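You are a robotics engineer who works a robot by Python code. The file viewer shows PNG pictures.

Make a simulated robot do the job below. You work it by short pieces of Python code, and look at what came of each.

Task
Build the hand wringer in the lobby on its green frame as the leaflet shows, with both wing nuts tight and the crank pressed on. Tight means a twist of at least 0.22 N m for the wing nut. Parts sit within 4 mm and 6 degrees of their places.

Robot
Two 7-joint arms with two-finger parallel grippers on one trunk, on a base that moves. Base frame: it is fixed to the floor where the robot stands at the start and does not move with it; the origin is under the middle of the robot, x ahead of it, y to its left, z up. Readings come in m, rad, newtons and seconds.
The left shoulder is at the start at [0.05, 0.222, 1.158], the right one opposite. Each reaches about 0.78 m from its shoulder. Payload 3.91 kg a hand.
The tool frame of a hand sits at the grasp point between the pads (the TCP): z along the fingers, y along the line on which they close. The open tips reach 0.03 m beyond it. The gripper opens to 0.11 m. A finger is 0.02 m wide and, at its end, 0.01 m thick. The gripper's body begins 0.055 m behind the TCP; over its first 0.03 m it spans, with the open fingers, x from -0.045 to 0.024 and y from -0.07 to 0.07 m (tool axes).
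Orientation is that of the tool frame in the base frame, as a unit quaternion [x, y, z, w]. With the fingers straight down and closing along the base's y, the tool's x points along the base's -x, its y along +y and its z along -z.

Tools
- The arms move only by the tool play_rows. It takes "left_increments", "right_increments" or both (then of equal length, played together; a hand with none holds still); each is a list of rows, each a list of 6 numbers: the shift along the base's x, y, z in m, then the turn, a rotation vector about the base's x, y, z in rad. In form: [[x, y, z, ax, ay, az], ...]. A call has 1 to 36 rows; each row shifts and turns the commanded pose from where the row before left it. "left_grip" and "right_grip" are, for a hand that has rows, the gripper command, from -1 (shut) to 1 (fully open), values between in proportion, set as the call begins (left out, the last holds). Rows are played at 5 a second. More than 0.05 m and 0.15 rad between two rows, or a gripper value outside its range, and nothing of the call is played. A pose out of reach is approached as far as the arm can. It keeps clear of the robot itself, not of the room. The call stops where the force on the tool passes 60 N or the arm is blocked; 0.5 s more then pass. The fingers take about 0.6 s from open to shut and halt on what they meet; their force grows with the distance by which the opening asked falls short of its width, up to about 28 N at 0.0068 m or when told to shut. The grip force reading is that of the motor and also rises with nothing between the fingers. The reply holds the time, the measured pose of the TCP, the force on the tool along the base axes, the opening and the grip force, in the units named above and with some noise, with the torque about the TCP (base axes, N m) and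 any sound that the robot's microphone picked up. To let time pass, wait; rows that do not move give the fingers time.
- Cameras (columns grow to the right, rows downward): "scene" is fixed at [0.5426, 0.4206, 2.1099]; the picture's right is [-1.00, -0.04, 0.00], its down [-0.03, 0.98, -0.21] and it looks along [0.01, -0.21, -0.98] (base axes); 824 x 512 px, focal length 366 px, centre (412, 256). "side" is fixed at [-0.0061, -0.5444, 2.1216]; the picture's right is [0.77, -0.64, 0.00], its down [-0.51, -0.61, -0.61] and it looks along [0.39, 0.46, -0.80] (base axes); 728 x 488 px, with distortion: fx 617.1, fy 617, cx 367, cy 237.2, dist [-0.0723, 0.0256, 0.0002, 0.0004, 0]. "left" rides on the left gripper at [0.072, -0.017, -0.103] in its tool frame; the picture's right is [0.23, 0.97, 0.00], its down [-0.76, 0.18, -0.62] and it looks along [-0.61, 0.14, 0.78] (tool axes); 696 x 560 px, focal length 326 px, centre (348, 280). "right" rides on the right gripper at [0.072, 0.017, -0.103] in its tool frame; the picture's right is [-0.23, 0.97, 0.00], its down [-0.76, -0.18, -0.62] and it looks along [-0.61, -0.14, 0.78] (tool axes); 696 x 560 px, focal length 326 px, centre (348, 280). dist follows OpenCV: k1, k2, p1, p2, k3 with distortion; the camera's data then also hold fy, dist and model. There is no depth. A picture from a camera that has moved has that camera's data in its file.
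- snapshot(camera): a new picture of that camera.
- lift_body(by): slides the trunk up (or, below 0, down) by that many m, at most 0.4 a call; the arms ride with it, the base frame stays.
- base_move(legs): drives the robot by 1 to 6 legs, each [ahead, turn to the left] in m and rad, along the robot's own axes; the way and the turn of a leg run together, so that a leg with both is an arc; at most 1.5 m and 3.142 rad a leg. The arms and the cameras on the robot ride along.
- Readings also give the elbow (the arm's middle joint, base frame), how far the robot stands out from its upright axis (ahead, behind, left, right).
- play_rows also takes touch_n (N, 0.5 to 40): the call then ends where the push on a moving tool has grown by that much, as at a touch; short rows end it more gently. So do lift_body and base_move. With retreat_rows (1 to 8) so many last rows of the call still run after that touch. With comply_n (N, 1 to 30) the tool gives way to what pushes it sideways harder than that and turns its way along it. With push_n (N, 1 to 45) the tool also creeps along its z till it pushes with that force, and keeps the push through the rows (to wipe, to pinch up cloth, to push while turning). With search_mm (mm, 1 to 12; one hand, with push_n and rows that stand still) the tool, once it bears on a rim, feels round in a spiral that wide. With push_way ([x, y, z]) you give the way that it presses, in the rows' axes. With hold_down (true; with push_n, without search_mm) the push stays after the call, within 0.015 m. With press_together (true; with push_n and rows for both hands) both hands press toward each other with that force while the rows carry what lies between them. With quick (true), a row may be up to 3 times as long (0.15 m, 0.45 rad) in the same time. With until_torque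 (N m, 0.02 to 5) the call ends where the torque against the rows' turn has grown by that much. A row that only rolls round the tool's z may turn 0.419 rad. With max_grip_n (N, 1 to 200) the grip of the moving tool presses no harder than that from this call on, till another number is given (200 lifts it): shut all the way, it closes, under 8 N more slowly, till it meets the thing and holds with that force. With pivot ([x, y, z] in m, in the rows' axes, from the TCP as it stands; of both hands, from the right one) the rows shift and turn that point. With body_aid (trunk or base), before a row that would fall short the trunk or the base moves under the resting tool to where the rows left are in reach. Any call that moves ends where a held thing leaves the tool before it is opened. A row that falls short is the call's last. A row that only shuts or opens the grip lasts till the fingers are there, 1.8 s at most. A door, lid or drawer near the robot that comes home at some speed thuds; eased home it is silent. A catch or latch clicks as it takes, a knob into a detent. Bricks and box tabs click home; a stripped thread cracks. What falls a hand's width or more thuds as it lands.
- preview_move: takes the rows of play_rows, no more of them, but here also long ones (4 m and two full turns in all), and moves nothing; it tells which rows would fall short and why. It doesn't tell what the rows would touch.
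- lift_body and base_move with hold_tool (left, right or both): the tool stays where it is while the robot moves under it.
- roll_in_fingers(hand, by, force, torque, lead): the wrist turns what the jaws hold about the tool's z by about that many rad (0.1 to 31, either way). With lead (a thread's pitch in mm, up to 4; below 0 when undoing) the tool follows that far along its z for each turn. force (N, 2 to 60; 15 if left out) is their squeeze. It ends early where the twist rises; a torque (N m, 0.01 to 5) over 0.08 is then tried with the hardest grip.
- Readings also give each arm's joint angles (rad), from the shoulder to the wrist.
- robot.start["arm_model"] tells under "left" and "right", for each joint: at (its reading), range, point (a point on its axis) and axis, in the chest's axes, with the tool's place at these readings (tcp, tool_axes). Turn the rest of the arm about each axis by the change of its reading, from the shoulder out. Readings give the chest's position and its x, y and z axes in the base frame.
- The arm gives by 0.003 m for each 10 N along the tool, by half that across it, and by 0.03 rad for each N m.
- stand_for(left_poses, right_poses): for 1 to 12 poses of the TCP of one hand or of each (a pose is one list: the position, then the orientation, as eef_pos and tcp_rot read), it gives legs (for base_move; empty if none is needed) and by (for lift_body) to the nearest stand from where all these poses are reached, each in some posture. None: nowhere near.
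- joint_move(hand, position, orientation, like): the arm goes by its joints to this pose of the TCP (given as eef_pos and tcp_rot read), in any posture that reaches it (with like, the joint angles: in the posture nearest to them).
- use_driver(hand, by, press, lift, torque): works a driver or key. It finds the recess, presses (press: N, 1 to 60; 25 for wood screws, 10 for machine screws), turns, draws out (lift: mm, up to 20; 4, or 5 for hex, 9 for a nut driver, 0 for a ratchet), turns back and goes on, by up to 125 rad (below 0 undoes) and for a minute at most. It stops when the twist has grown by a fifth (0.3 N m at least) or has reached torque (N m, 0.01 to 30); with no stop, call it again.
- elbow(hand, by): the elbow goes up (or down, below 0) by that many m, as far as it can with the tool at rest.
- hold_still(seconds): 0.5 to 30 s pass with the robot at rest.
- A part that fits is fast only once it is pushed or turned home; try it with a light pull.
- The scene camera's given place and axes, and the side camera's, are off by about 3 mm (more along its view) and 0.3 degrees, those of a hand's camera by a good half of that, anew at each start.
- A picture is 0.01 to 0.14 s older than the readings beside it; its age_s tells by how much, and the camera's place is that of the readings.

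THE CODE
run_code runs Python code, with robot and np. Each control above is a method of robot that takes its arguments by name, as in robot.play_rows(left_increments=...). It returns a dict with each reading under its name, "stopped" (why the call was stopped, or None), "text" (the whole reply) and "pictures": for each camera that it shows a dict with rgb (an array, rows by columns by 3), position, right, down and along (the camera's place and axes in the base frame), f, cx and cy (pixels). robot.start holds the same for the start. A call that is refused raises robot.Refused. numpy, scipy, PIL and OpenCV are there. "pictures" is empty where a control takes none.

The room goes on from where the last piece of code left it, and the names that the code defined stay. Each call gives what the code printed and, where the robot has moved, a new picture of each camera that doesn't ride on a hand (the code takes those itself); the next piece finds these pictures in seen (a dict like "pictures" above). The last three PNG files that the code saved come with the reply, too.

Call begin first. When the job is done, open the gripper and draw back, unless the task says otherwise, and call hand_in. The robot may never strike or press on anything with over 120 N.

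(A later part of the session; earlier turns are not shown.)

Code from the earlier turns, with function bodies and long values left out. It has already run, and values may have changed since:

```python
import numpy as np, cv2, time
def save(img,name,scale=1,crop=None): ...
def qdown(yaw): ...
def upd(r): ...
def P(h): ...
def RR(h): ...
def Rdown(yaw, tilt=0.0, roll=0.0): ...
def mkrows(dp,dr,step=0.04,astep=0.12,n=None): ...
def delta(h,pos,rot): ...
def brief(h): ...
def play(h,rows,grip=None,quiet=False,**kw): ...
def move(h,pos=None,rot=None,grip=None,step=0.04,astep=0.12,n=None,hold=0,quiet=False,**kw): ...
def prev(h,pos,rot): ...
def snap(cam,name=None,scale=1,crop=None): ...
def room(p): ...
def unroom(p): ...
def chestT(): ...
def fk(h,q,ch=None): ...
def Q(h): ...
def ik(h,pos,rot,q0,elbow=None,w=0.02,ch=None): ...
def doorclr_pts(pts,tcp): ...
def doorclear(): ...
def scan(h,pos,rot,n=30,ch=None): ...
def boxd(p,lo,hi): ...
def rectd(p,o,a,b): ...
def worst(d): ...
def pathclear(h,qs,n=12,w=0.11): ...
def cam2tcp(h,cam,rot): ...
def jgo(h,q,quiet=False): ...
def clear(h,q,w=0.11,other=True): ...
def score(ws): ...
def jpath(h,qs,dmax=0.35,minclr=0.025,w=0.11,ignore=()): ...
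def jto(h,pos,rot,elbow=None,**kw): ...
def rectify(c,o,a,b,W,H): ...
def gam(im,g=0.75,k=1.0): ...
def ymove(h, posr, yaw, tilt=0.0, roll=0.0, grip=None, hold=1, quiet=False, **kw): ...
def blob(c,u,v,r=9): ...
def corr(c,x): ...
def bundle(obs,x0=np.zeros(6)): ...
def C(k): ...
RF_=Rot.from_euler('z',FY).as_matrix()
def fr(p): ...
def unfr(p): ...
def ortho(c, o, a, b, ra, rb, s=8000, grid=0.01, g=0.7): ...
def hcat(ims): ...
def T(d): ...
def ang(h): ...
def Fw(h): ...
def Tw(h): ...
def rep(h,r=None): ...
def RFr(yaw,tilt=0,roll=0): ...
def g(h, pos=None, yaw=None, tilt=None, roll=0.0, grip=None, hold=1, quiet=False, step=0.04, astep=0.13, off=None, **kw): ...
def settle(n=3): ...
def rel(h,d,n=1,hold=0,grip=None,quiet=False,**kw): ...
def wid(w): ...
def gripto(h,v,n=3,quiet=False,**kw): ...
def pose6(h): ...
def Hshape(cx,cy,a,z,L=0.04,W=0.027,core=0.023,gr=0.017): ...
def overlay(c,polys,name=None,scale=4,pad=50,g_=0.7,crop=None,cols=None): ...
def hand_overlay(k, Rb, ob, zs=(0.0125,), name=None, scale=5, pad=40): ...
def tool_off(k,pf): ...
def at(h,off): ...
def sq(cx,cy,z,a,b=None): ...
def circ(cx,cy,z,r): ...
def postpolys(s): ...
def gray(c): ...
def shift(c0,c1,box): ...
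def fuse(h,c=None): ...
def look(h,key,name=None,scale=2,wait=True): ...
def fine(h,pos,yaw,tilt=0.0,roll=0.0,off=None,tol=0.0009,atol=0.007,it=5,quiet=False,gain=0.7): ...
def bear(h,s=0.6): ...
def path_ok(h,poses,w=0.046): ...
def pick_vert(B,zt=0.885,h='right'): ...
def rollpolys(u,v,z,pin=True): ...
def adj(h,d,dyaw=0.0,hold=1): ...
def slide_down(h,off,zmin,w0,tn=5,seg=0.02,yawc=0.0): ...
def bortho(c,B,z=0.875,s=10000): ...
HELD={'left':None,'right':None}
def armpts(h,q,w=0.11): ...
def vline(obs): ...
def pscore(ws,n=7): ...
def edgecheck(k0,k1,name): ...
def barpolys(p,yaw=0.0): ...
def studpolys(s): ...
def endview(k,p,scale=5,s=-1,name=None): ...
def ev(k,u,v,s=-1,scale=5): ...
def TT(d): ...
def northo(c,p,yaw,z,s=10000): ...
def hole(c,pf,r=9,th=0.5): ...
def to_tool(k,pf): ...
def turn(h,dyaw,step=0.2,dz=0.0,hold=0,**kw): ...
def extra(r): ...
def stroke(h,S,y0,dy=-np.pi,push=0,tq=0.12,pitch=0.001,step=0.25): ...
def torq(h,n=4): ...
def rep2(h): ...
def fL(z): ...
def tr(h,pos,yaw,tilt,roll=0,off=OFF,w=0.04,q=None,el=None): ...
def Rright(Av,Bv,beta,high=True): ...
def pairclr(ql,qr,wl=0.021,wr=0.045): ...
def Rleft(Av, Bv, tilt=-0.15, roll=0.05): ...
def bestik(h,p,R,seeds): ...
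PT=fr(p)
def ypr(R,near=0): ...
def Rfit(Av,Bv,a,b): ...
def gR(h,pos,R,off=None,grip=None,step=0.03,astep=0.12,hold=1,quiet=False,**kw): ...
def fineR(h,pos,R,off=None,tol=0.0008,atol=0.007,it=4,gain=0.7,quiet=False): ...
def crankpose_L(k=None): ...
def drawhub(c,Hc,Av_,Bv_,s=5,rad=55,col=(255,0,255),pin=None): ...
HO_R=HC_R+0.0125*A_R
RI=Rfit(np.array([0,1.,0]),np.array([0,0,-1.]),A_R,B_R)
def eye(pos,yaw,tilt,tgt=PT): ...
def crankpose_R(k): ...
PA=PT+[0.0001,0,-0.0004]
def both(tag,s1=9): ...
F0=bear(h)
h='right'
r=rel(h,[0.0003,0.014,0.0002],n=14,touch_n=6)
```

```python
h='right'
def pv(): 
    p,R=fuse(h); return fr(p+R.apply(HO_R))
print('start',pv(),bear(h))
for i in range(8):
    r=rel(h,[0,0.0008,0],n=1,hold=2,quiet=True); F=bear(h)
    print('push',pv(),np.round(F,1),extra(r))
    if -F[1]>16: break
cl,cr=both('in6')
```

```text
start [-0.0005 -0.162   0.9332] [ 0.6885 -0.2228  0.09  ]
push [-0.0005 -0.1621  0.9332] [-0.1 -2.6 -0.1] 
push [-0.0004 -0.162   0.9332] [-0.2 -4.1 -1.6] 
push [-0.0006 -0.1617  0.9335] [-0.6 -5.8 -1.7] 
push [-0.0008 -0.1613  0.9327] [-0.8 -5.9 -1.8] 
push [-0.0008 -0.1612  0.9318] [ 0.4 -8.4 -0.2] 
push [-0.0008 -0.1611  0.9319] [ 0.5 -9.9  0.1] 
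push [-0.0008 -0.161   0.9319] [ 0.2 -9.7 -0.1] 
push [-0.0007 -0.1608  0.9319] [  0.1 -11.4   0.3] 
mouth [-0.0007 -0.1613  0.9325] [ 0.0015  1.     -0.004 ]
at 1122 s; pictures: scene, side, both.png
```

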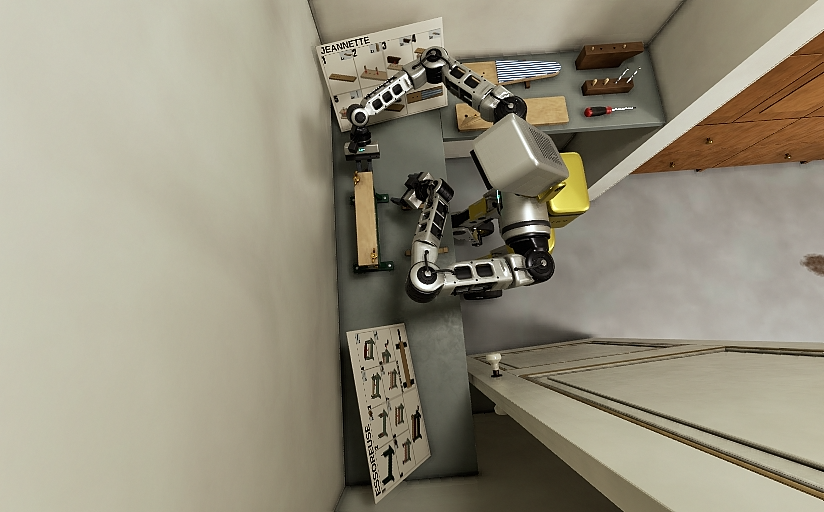

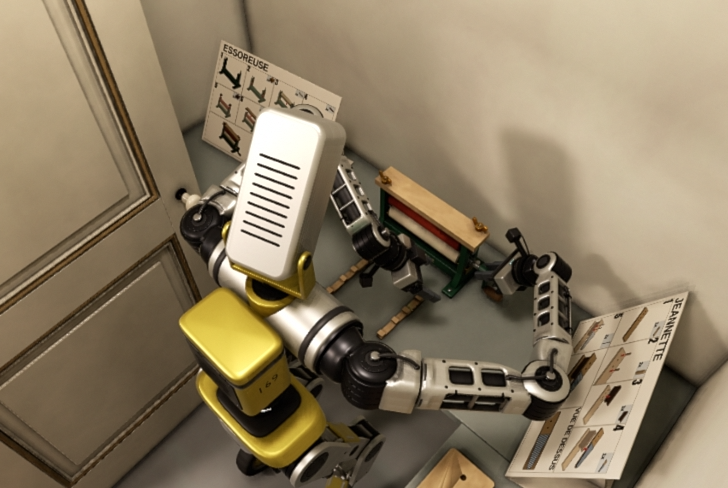

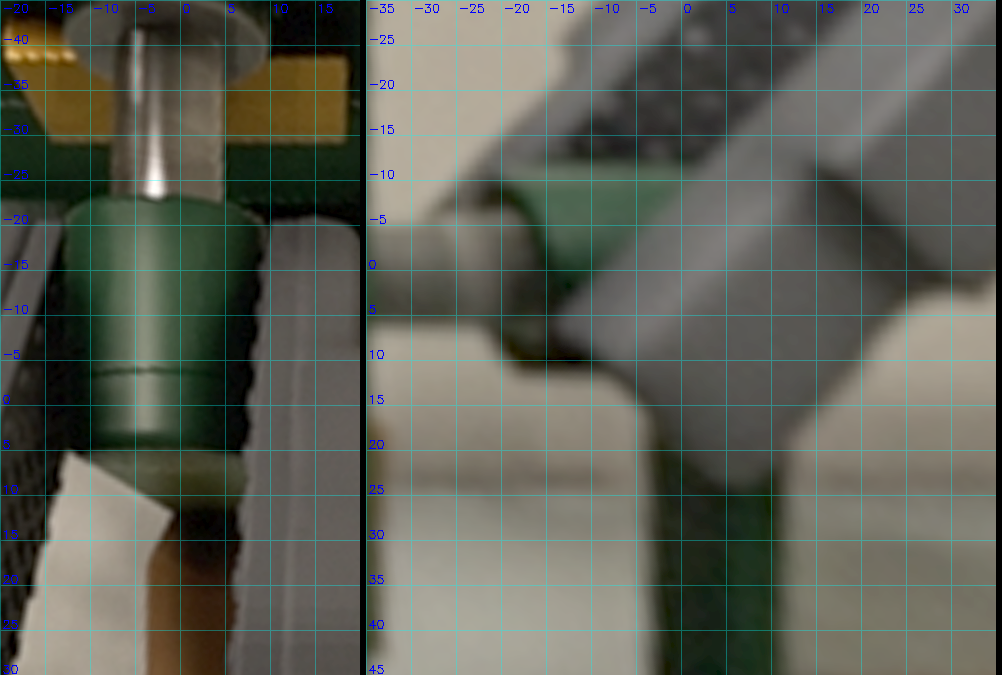

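```python
h='right'
for i in range(5):
    r=rel(h,[0,0.0015,0],n=2,hold=2,quiet=True); F=bear(h)
    print('push',pv(),np.round(F,1),extra(r))
    if -F[1]>18: break
cl,cr=both('in7'); import shutil; shutil.copy('both.png','both_push.png')
for i in range(14):
    r=rel(h,[0,-0.002 if F[1]<-3 else -0.001,0],n=2,hold=2,quiet=True); F=bear(h)
    print('back',pv(),np.round(F,1),extra(r))
    if F[1]>5.5 or pv()[1]<-0.166: break
cl,cr=both('in8')
```

```text
push [-0.0007 -0.1591  0.9324] [ -0.1 -10.7   0.2] 
push [-0.0007 -0.159   0.9324] [ -0.3 -12.9   0.4] 
push [-0.0006 -0.1589  0.9324] [ -1.1 -15.1   0.6] 
push [-0.     -0.159   0.9316] [ -1.6 -16.6   0.8] 
push [-0.     -0.1567  0.9329] [ -1.3 -16.9   1.7] 
mouth [-0.     -0.1567  0.9329] [ 0.003   1.     -0.0077]
back [-0.0001 -0.1567  0.9329] [ -0.9 -13.    0.7] 
back [ 0.0001 -0.1567  0.9329] [-1.8 -9.1 -0.4] 
back [ 0.0001 -0.1567  0.9329] [-0.8 -6.  -0.9] 
back [-0.0002 -0.1574  0.9325] [-0.2  0.2  0.1] 
back [-0.0002 -0.1574  0.9325] [ 2.7  0.7 -2.2] 
back [-0.0002 -0.1574  0.9325] [ 0.3  2.5 -2.3] 
back [-0.0002 -0.1574  0.9323] [ 0.1  4.2 -0.7] 
back [-0.0002 -0.1583  0.9322] [ 0.9  4.7 -2.8] 
back [-0.0012 -0.1596  0.9323] [ 2.6  5.6 -3.1] 
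mouth [-0.0013 -0.1597  0.9323] [ 0.0035  1.     -0.0037]
at 1145 s; pictures: scene, side, both_push.png, both.png
```

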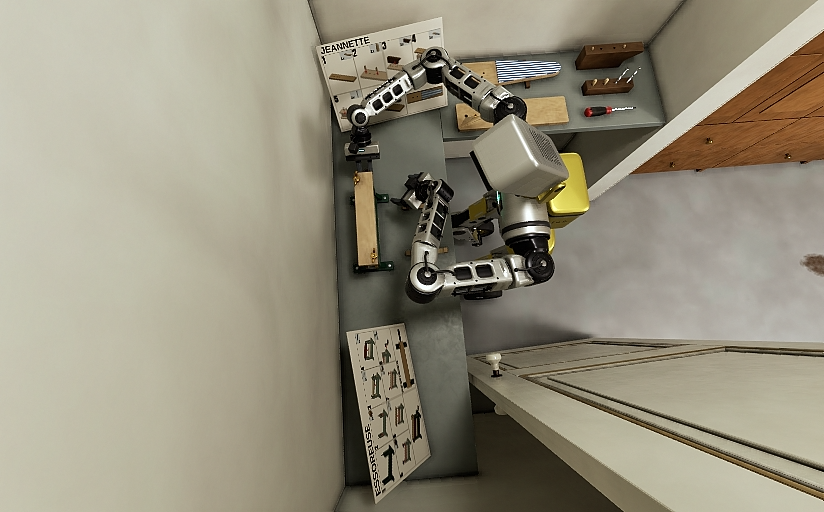

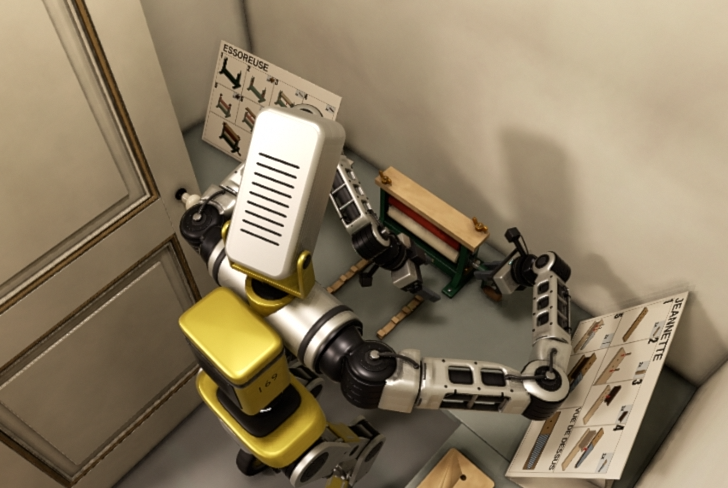

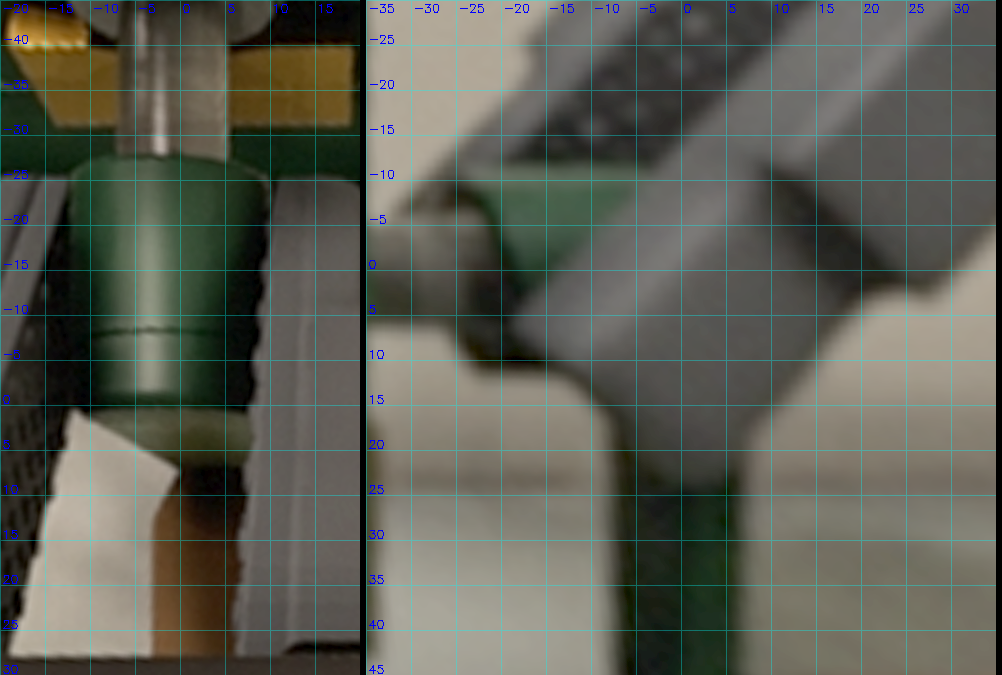

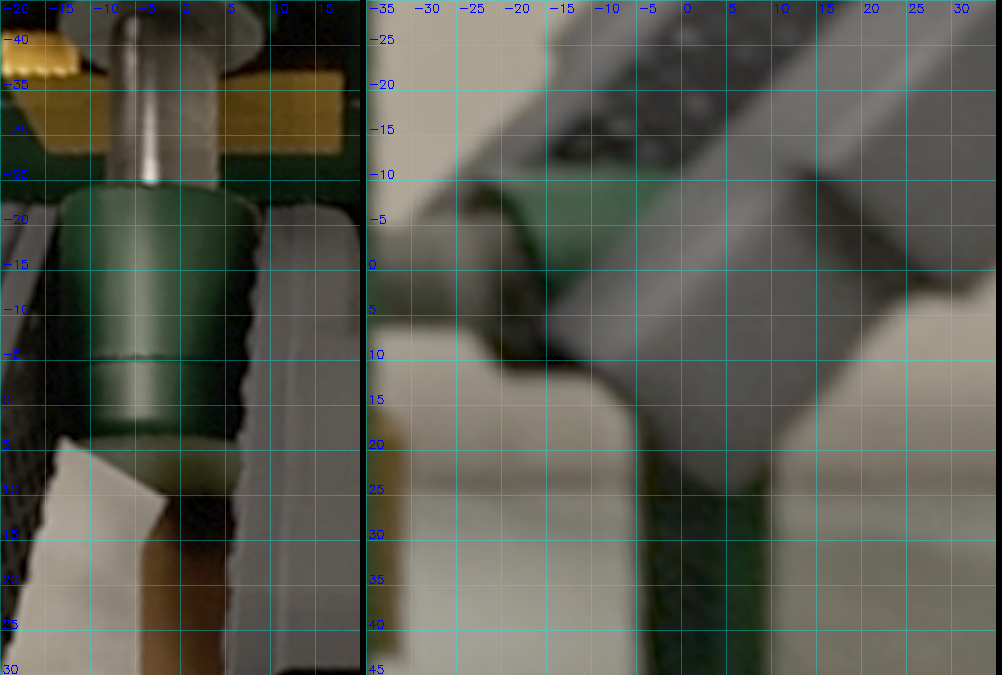

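```python
h='right'
rel(h,[0,0.003,0],n=2,hold=2,quiet=True); print(pv(),bear(h))
eye([-0.13,0.0,0.985],0.0,0.7,np.array([0,0,0.94])); eye([-0.12,0.0,1.0],-0.1,0.55,np.array([0,0,0.94]))
g('left',[-0.12,0.0,1.0],-0.1,0.55,grip=1.0,step=0.025)
cl=look('left','fv1','fv1.png')
im=ortho(cl,(0,0,0.94),(0,-1,0),(0,0,-1),(-0.16,0.20),(-0.1,0.06),4000,grid=0.01,g=0.55)
save(im,'fv1o.png',1)
```

```text
[-0.001  -0.1596  0.9325] [-0.8301 -2.4089  0.24  ]
[-0.13, 0.0, 0.985] 0.0 0.7 0.0 [ 1.82  0.2  -1.86  2.24  1.   -1.57  2.11] {'frame': 0.069, 'head': 0.046, 'door': 0.198, 'table': 0.103, 'other': 0.113} cam [-0.251 -0.017  1.017] px [329. 246.] 0.264
[-0.12, 0.0, 1.0] -0.1 0.55 0.0 [ 1.88  0.29 -1.81  2.18  1.19 -1.41  1.86] {'frame': 0.057, 'head': 0.076, 'door': 0.179, 'table': 0.116, 'other': 0.116} cam [-0.236 -0.005  1.05 ] px [344. 252.] 0.261
left fr p=[-0.1203  0.0007  1.0005] ang=[-0.098  0.551  0.   ] F=[ 0.8 -0.2  0.1] T=[ 0.02 -0.02  0.01] w=0.1097 gf=0.0 stop=None clr=('frame', 0.058)
at 1149 s; pictures: scene, side, fv1.png, fv1o.png
```

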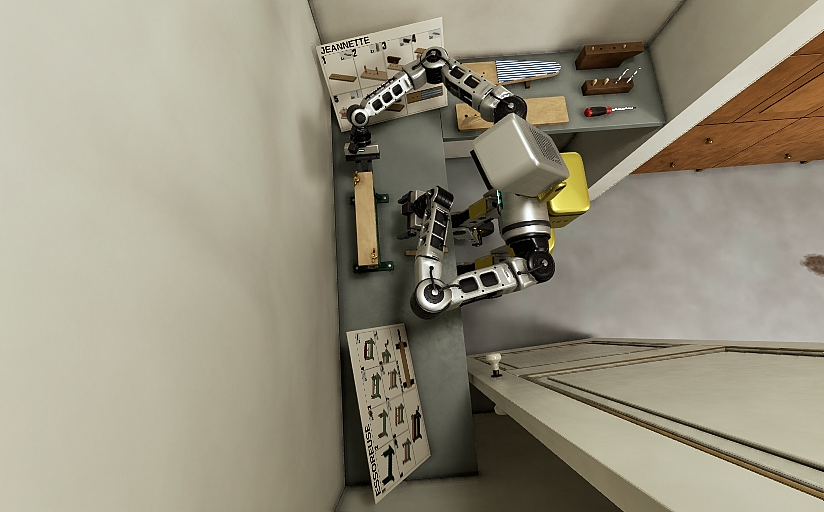

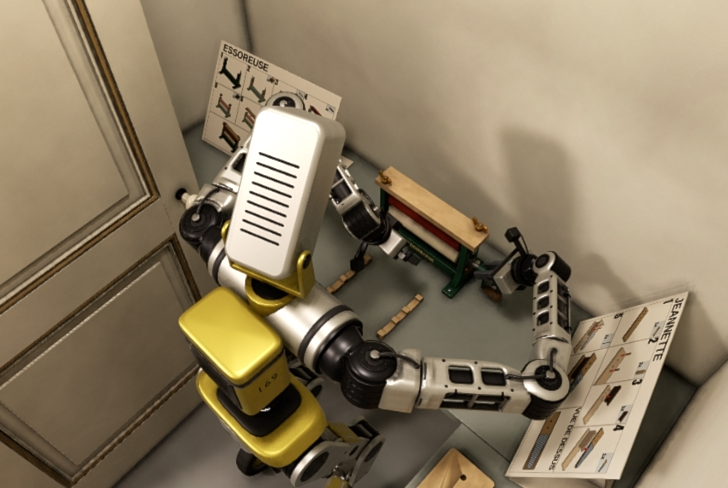

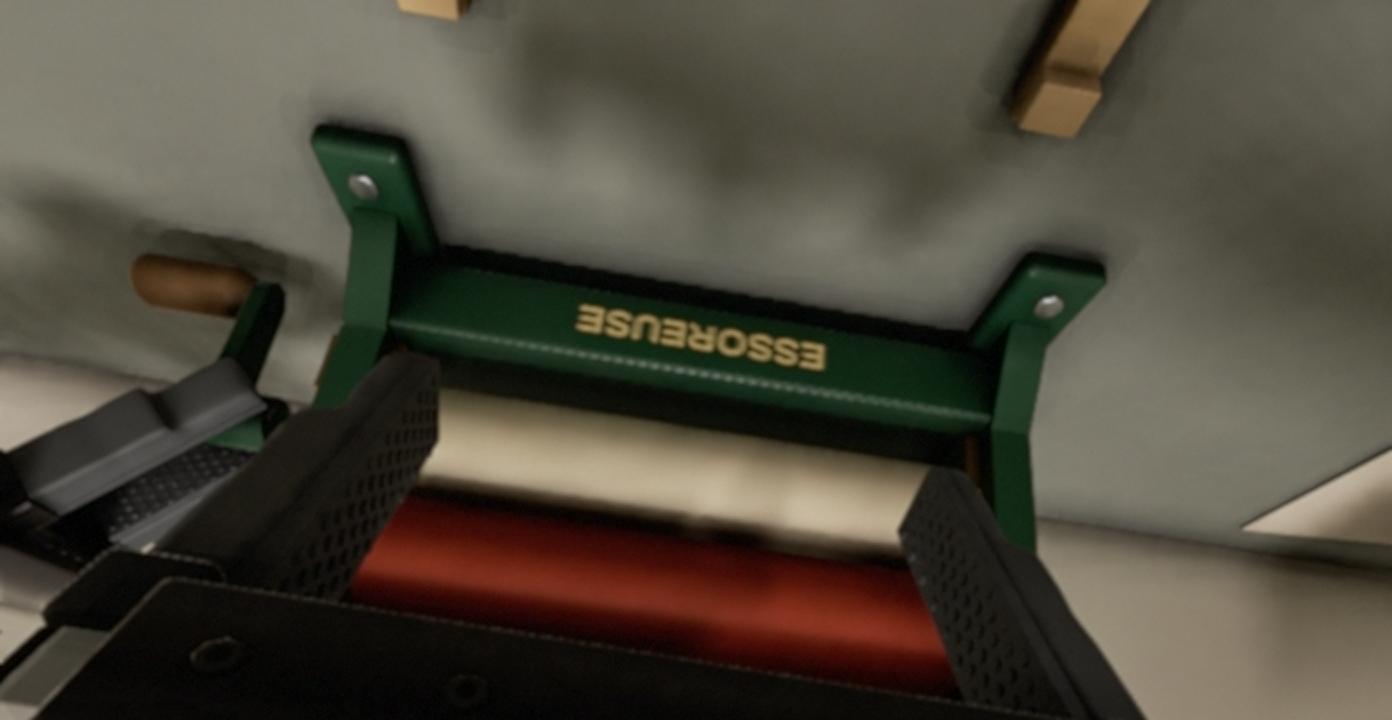

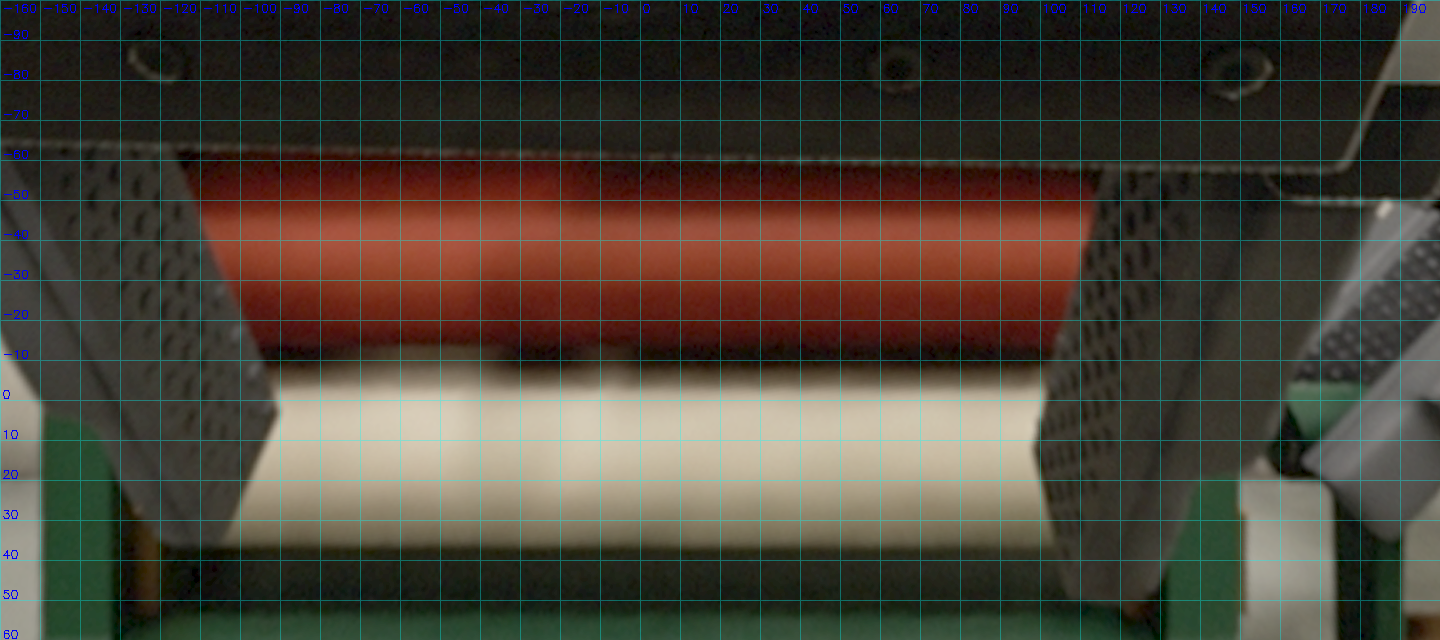

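```python
gripto('left',wid(0.004),4,quiet=True)
cl=look('left','fv2','fv2.png')
im=ortho(cl,(0,0,0.94),(0,-1,0),(0,0,-1),(-0.16,0.20),(-0.1,0.06),4000,grid=0.01,g=0.55)
save(im,'fv2o.png',1)
eye([-0.085,0.11,1.05],-0.1,0.55,np.array([0,0.11,0.94])); eye([-0.10,0.11,1.07],0.0,0.5,np.array([0,0.11,0.94])); eye([-0.10,-0.10,1.05],-0.1,0.55,np.array([0,-0.11,0.94]));eye([-0.10,-0.09,1.07],0.0,0.5,np.array([0,-0.11,0.94]))
```

```text
[-0.085, 0.11, 1.05] -0.1 0.55 0.0 [ 1.94  0.75 -1.75  2.27  1.28 -1.38  1.47] {'frame': 0.033, 'head': 0.111, 'door': 0.046, 'table': 0.166, 'other': 0.227} cam [-0.201  0.105  1.1  ] px [356. 172.] 0.257
[-0.1, 0.11, 1.07] 0.0 0.5 0.0 [ 1.98  0.72 -1.68  2.26  1.41 -1.49  1.56] {'frame': 0.048, 'head': 0.1, 'door': 0.054, 'table': 0.185, 'other': 0.237} cam [-0.213  0.093  1.126] px [342. 172.] 0.283
[-0.1, -0.1, 1.05] -0.1 0.55 0.0 [ 1.89 -0.01 -1.66  1.79  1.32 -1.49  1.73] {'frame': 0.036, 'head': 0.098, 'door': 0.223, 'table': 0.166, 'other': 0.06} cam [-0.216 -0.105  1.1  ] px [341. 183.] 0.269
[-0.1, -0.09, 1.07] 0.0 0.5 0.0 [ 1.91  0.   -1.61  1.75  1.41 -1.56  1.75] {'frame': 0.046, 'head': 0.102, 'door': 0.223, 'table': 0.185, 'other': 0.076} cam [-0.213 -0.107  1.126] px [318. 166.] 0.282
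at 1151 s; pictures: scene, side, fv2.png, fv2o.png
```

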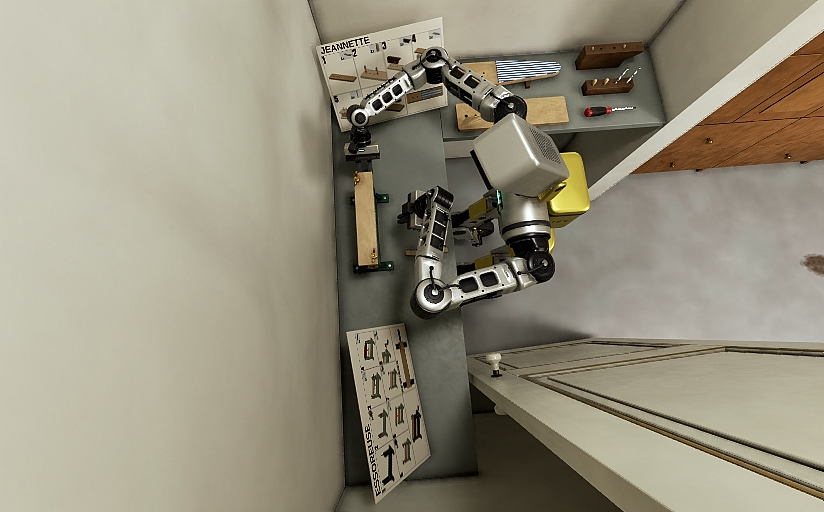

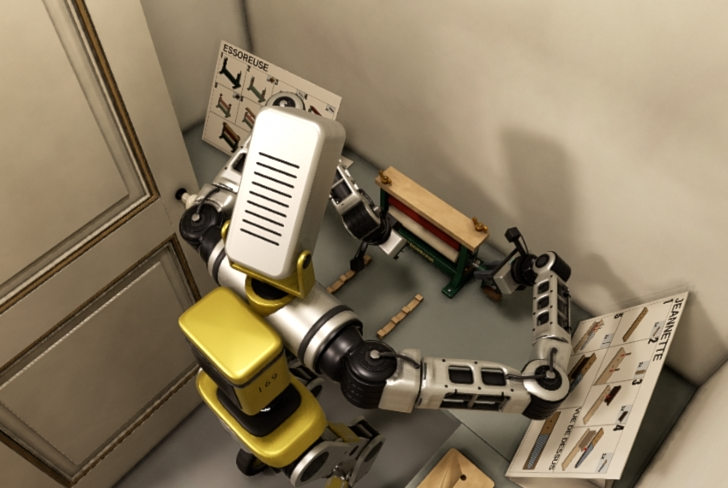

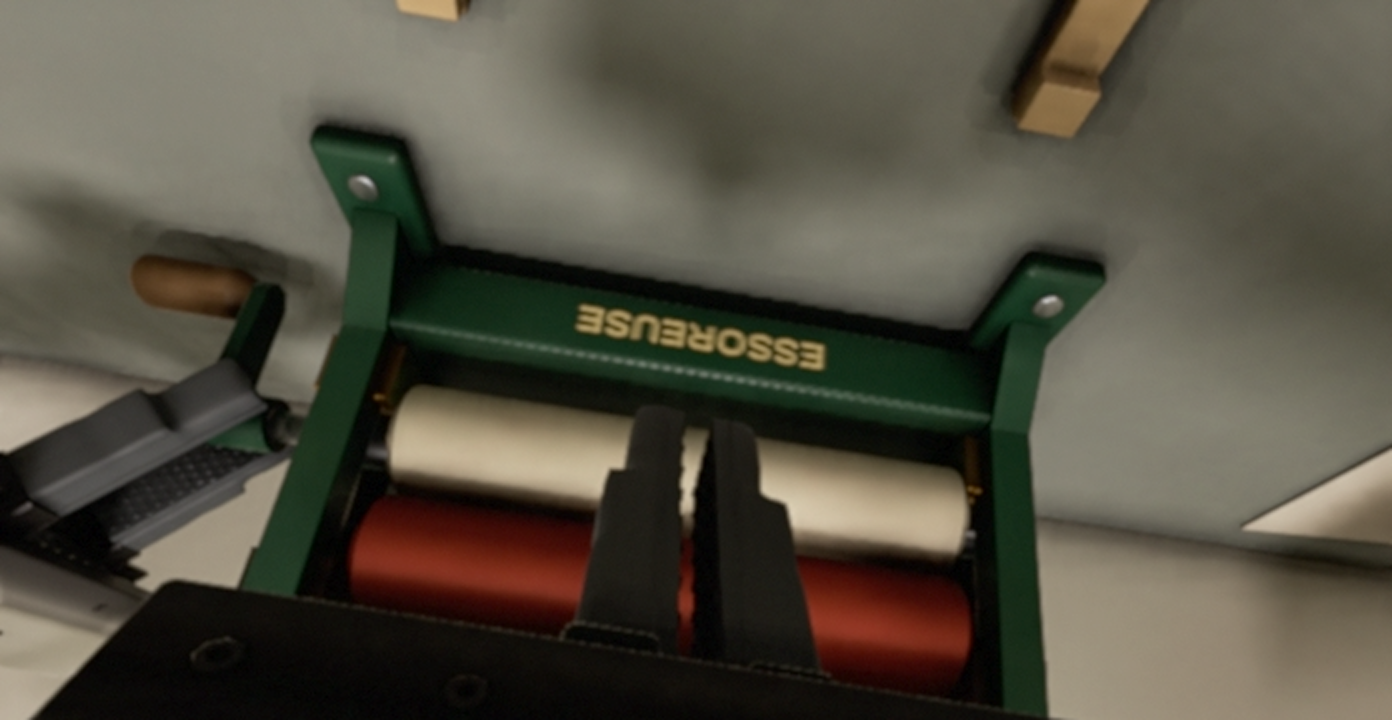

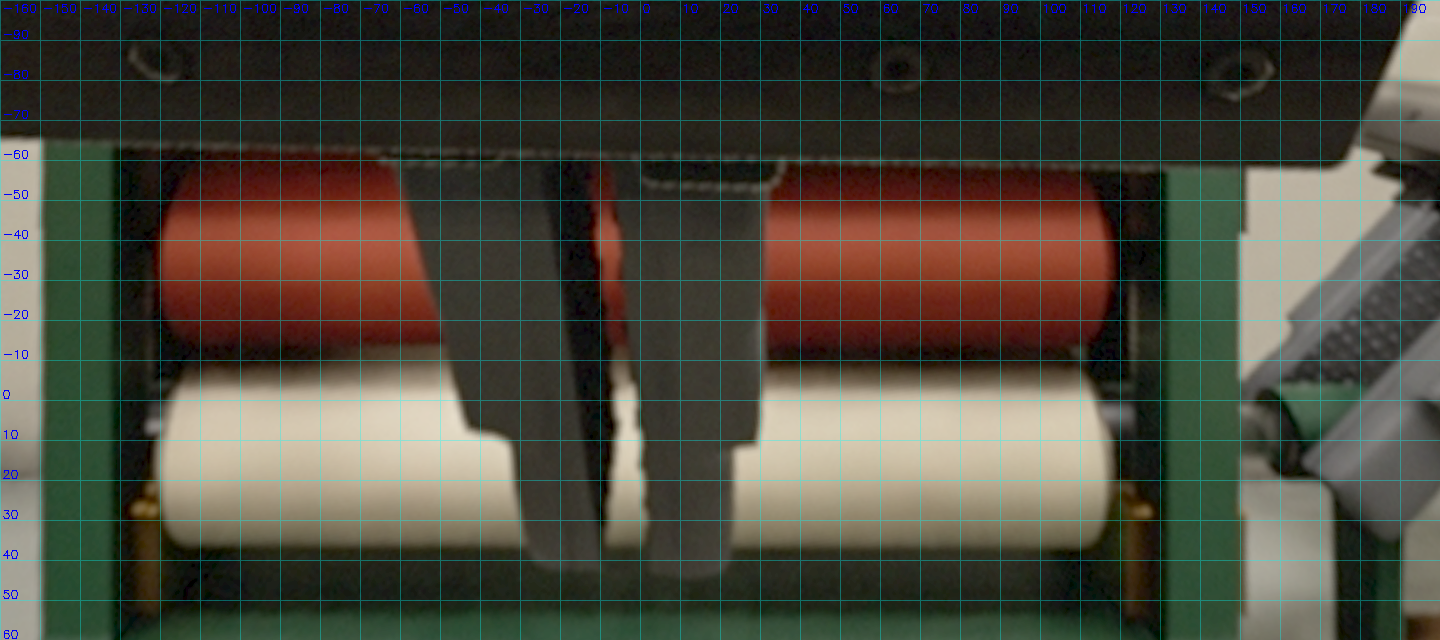

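```python
h='right'
rel(h,[0,-0.0012,0],n=1,hold=2,quiet=True); print(pv(),bear(h))
r=gripto(h,wid(0.055),5)
HELD[h]=None
zr=RF_.T@RR(h).apply([0,0,1])
r=rel(h,-0.045*zr,n=9,touch_n=3)
if not r['stopped']: r=rel(h,[0,-0.01,0.02],n=2,hold=1)
cr=look('right','fin_r1','fin_r1.png'); cl=look('left','fv3','fv3.png')
im=ortho(cl,(0,0,0.94),(0,-1,0),(0,0,-1),(0.08,0.26),(-0.07,0.1),5000,grid=0.01,g=0.55)
o=np.array([0,-0.18,0.932])
a=ortho(cr,o,(1,0,0),(0,-1,0),(-0.04,0.04),(-0.07,0.1),5000,grid=0.01)
save(hcat([im,a]),'fv3o.png',1)
```

```text
[-0.001  -0.1593  0.9326] [-0.6297 -0.469   2.19  ]
right fr p=[-0.0002 -0.1842  0.9436] ang=[-1.577 -0.773 -0.009] F=[-0.6 -0.4 -0.5] T=[0.03 0.02 0.  ] w=0.0555 gf=0.1 stop=None clr=('frame', 0.005)
right fr p=[-0.0006 -0.2176  0.977 ] ang=[-1.577 -0.773 -0.009] F=[ 0.3  0.1 -0.3] T=[-0.02  0.01  0.03] w=0.0555 gf=0.1 stop=None clr=('frame', 0.042)
right fr p=[ 0.0005 -0.2277  0.9976] ang=[-1.577 -0.773 -0.009] F=[-0.5 -0.3  1. ] T=[-0.02 -0.03  0.02] w=0.0555 gf=0.0 stop=None clr=('wall', 0.05)
at 1158 s; pictures: scene, side, fin_r1.png, fv3.png, fv3o.png
```

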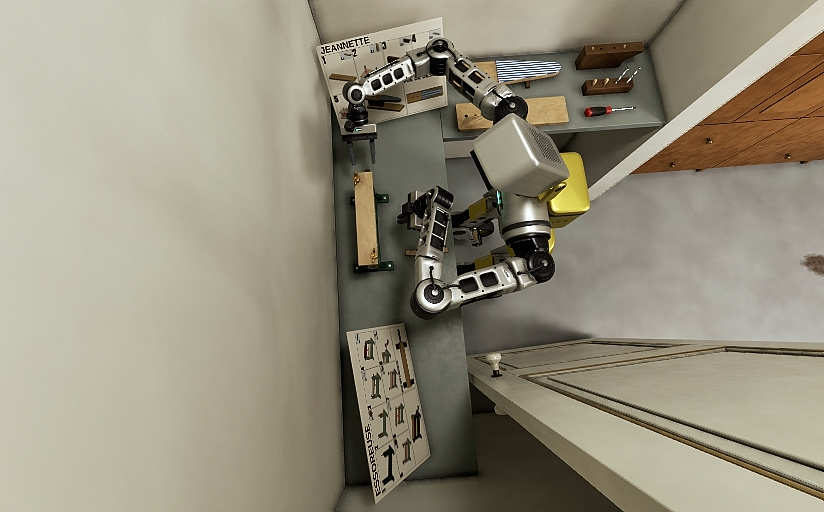

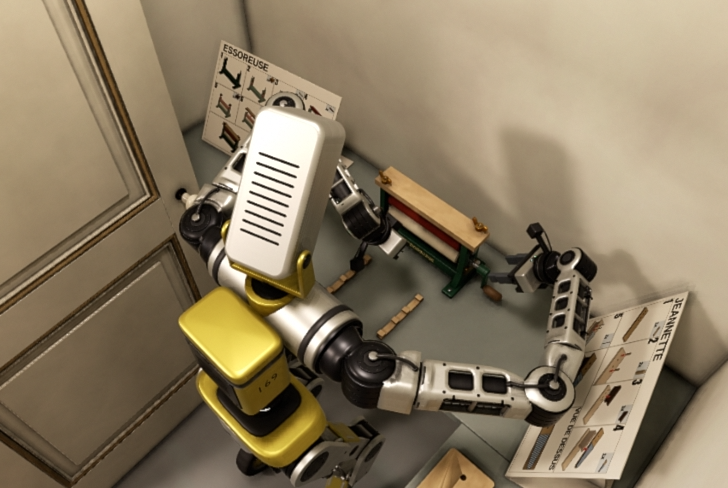

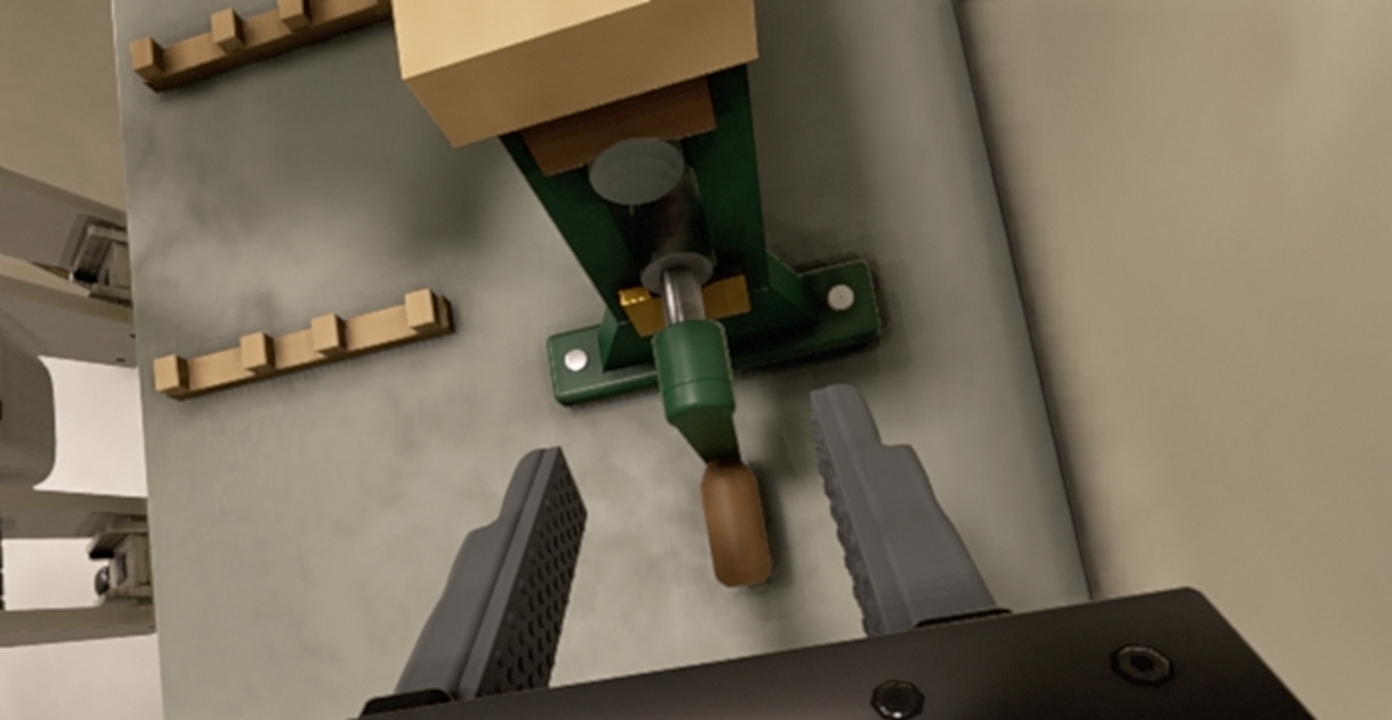

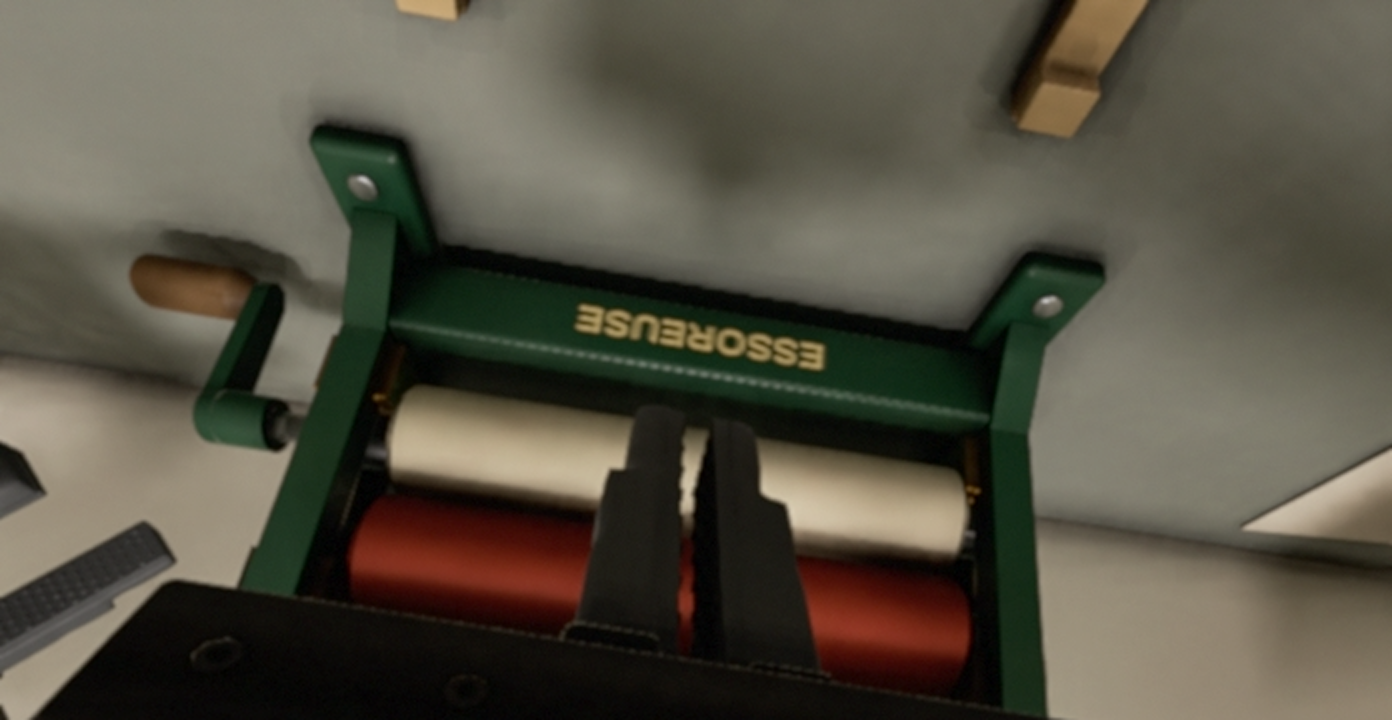

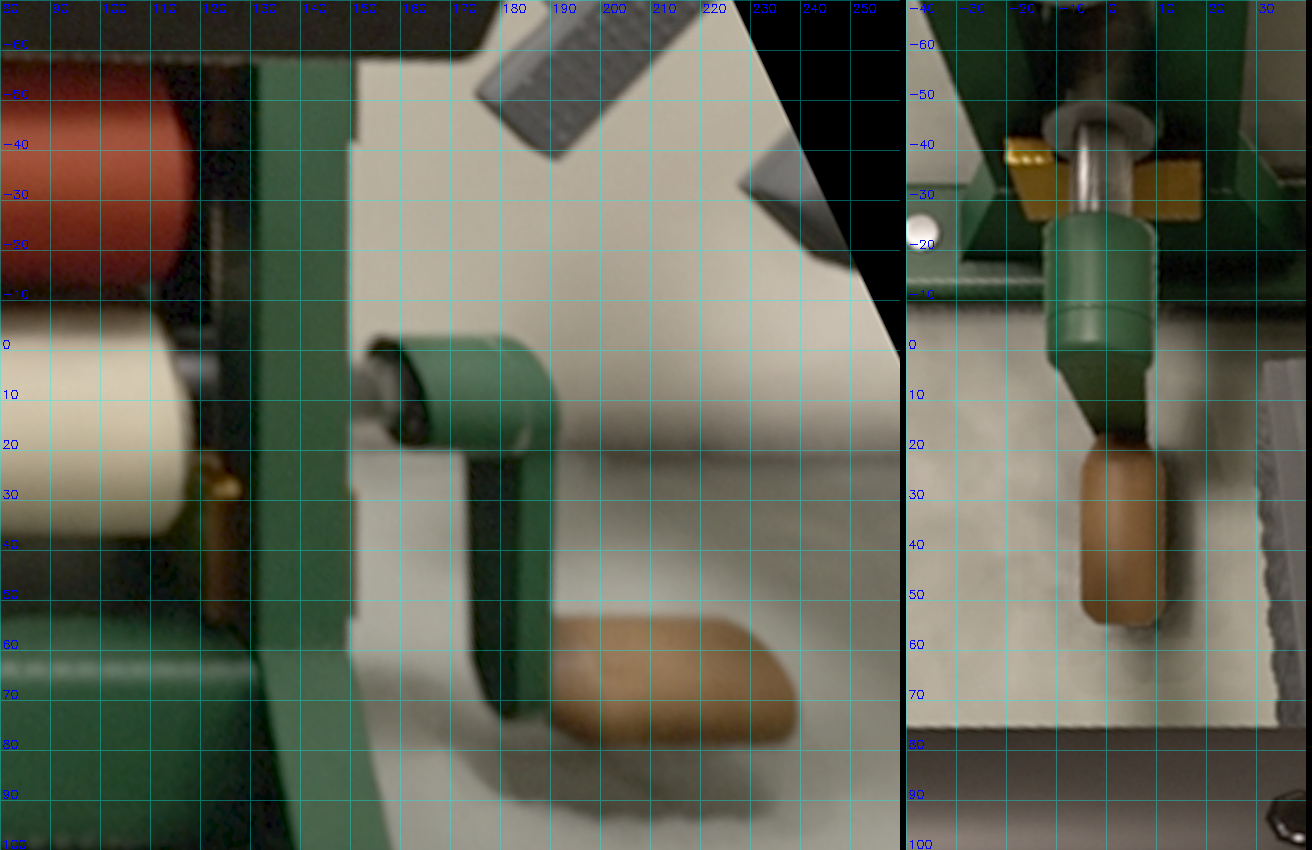

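```python
g('left',[-0.10,0.05,1.10],-0.1,0.3,step=0.025)
g('left',[-0.06,0.16,1.13],-0.3,0.0,grip=wid(0.06),step=0.03)
print(clear('left',Q('left'),0.06))
h='right'
path_ok(h,[([-0.02,-0.23,1.09],-1.57,-0.6),([-0.04,-0.22,1.12],-1.0,-0.2),([-0.03,-0.18,1.12],0,0),([0.0205,-0.125,1.11],1.0,0)],0.058)
```

```text
left fr p=[-0.1025  0.0522  1.1014] ang=[-0.095  0.301 -0.01 ] F=[-0.1  0.1 -0.2] T=[-0.02 -0.02  0.  ] w=0.0048 gf=0.0 stop=None clr=('frame', 0.068)
left fr p=[-0.0566  0.1598  1.1307] ang=[-0.311 -0.004  0.002] F=[ 1.  -0.4  0.1] T=[0.   0.02 0.02] w=0.0596 gf=0.0 stop=None clr=('door', 0.064)
{'door': 0.064, 'knob': 0.179, 'wall': 0.122, 'rwall': 0.777, 'lwall': 0.328, 'table': 0.243, 'leaf': 0.151, 'leafJ': 0.593, 'frame': 0.075, 'other': 0.315, 'head': 0.193}
(np.float64(0.0), array([ 1.68,  0.98, -1.43,  1.51,  2.13, -1.48,  2.15]), ('wall', 0.069))
(np.float64(0.0), array([ 1.85,  0.78, -1.49,  1.5 ,  1.96, -1.82,  1.8 ]), ('frame', 0.074))
(np.float64(0.0), array([ 1.85,  0.64, -1.48,  1.53,  1.8 , -1.84,  0.93]), ('frame', 0.058))
(np.float64(0.0), array([ 1.81,  0.39, -1.47,  1.22,  1.72, -1.82, -0.14]), ('wall', 0.023))
at 1160 s; pictures: scene, side
```

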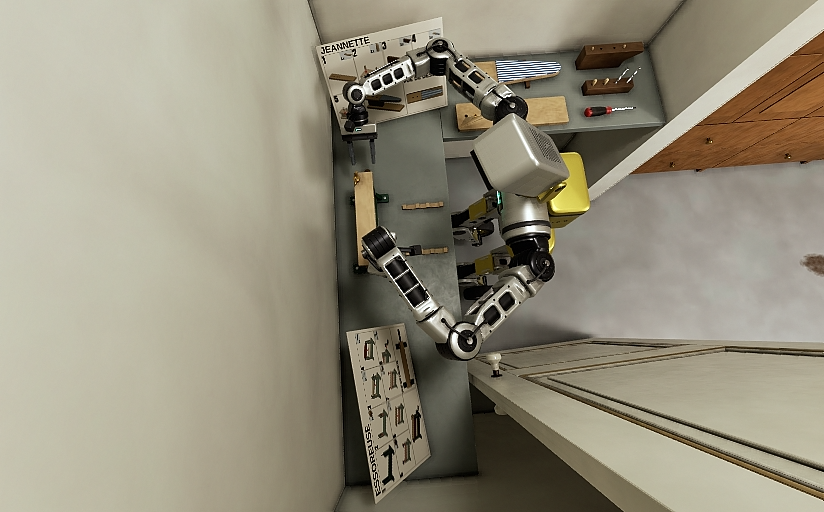

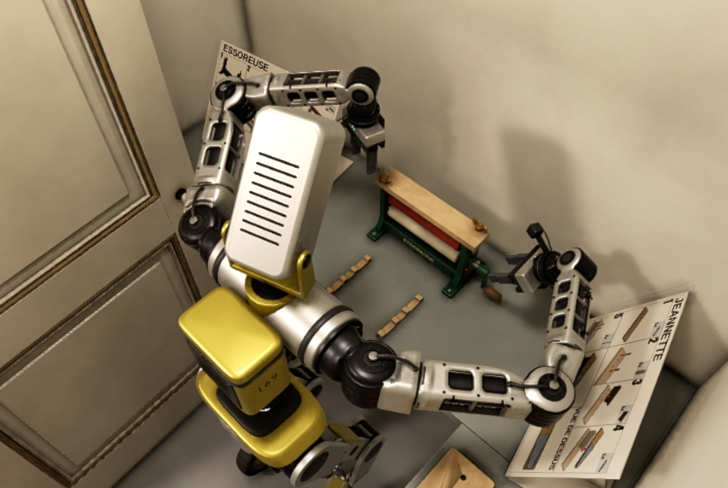

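```python
h='right'
for pos,yaw,tilt in [([-0.02,-0.23,1.09],-1.57,-0.6),([-0.04,-0.22,1.12],-1.0,-0.2),([-0.03,-0.18,1.12],0,0),([0.0205,-0.125,1.105],1.0,0)]:
    r=g(h,pos,yaw,tilt,grip=wid(0.056),step=0.03,hold=0)
    if r['stopped']: break
c=look(h,'nr_z','nr_z.png')
SRr=np.array([0.0205,-0.125,1.043])
save(ortho(c,(0.0205,-0.125,1.047),(0,-1,0),(-1,0,0),(-0.035,0.035),(-0.035,0.035),9000,grid=0.005),'nr_zo.png',1)
```

```text
right fr p=[-0.0207 -0.2303  1.0899] ang=[-1.565 -0.595  0.008] F=[ 0.4 -0.6  0.8] T=[ 0.04 -0.02  0.03] w=0.0555 gf=0.0 stop=None clr=('wall', 0.072)
right fr p=[-0.0404 -0.2199  1.1191] ang=[-0.997 -0.204 -0.   ] F=[0.3 0.5 0.2] T=[0.   0.   0.02] w=0.0555 gf=0.1 stop=None clr=('frame', 0.074)
right fr p=[-0.0294 -0.1796  1.1204] ang=[-0.    -0.002 -0.004] F=[-0.1 -0.6 -1.1] T=[-0.01  0.02 -0.01] w=0.0555 gf=0.0 stop=None clr=('frame', 0.059)
right fr p=[ 0.0199 -0.1247  1.1051] ang=[ 1.002  0.002 -0.001] F=[-0.7  0.4  0.4] T=[ 0.02 -0.    0.03] w=0.0555 gf=0.0 stop=None clr=('wall', 0.023)
at 1168 s; pictures: scene, side, nr_z.png, nr_zo.png
```

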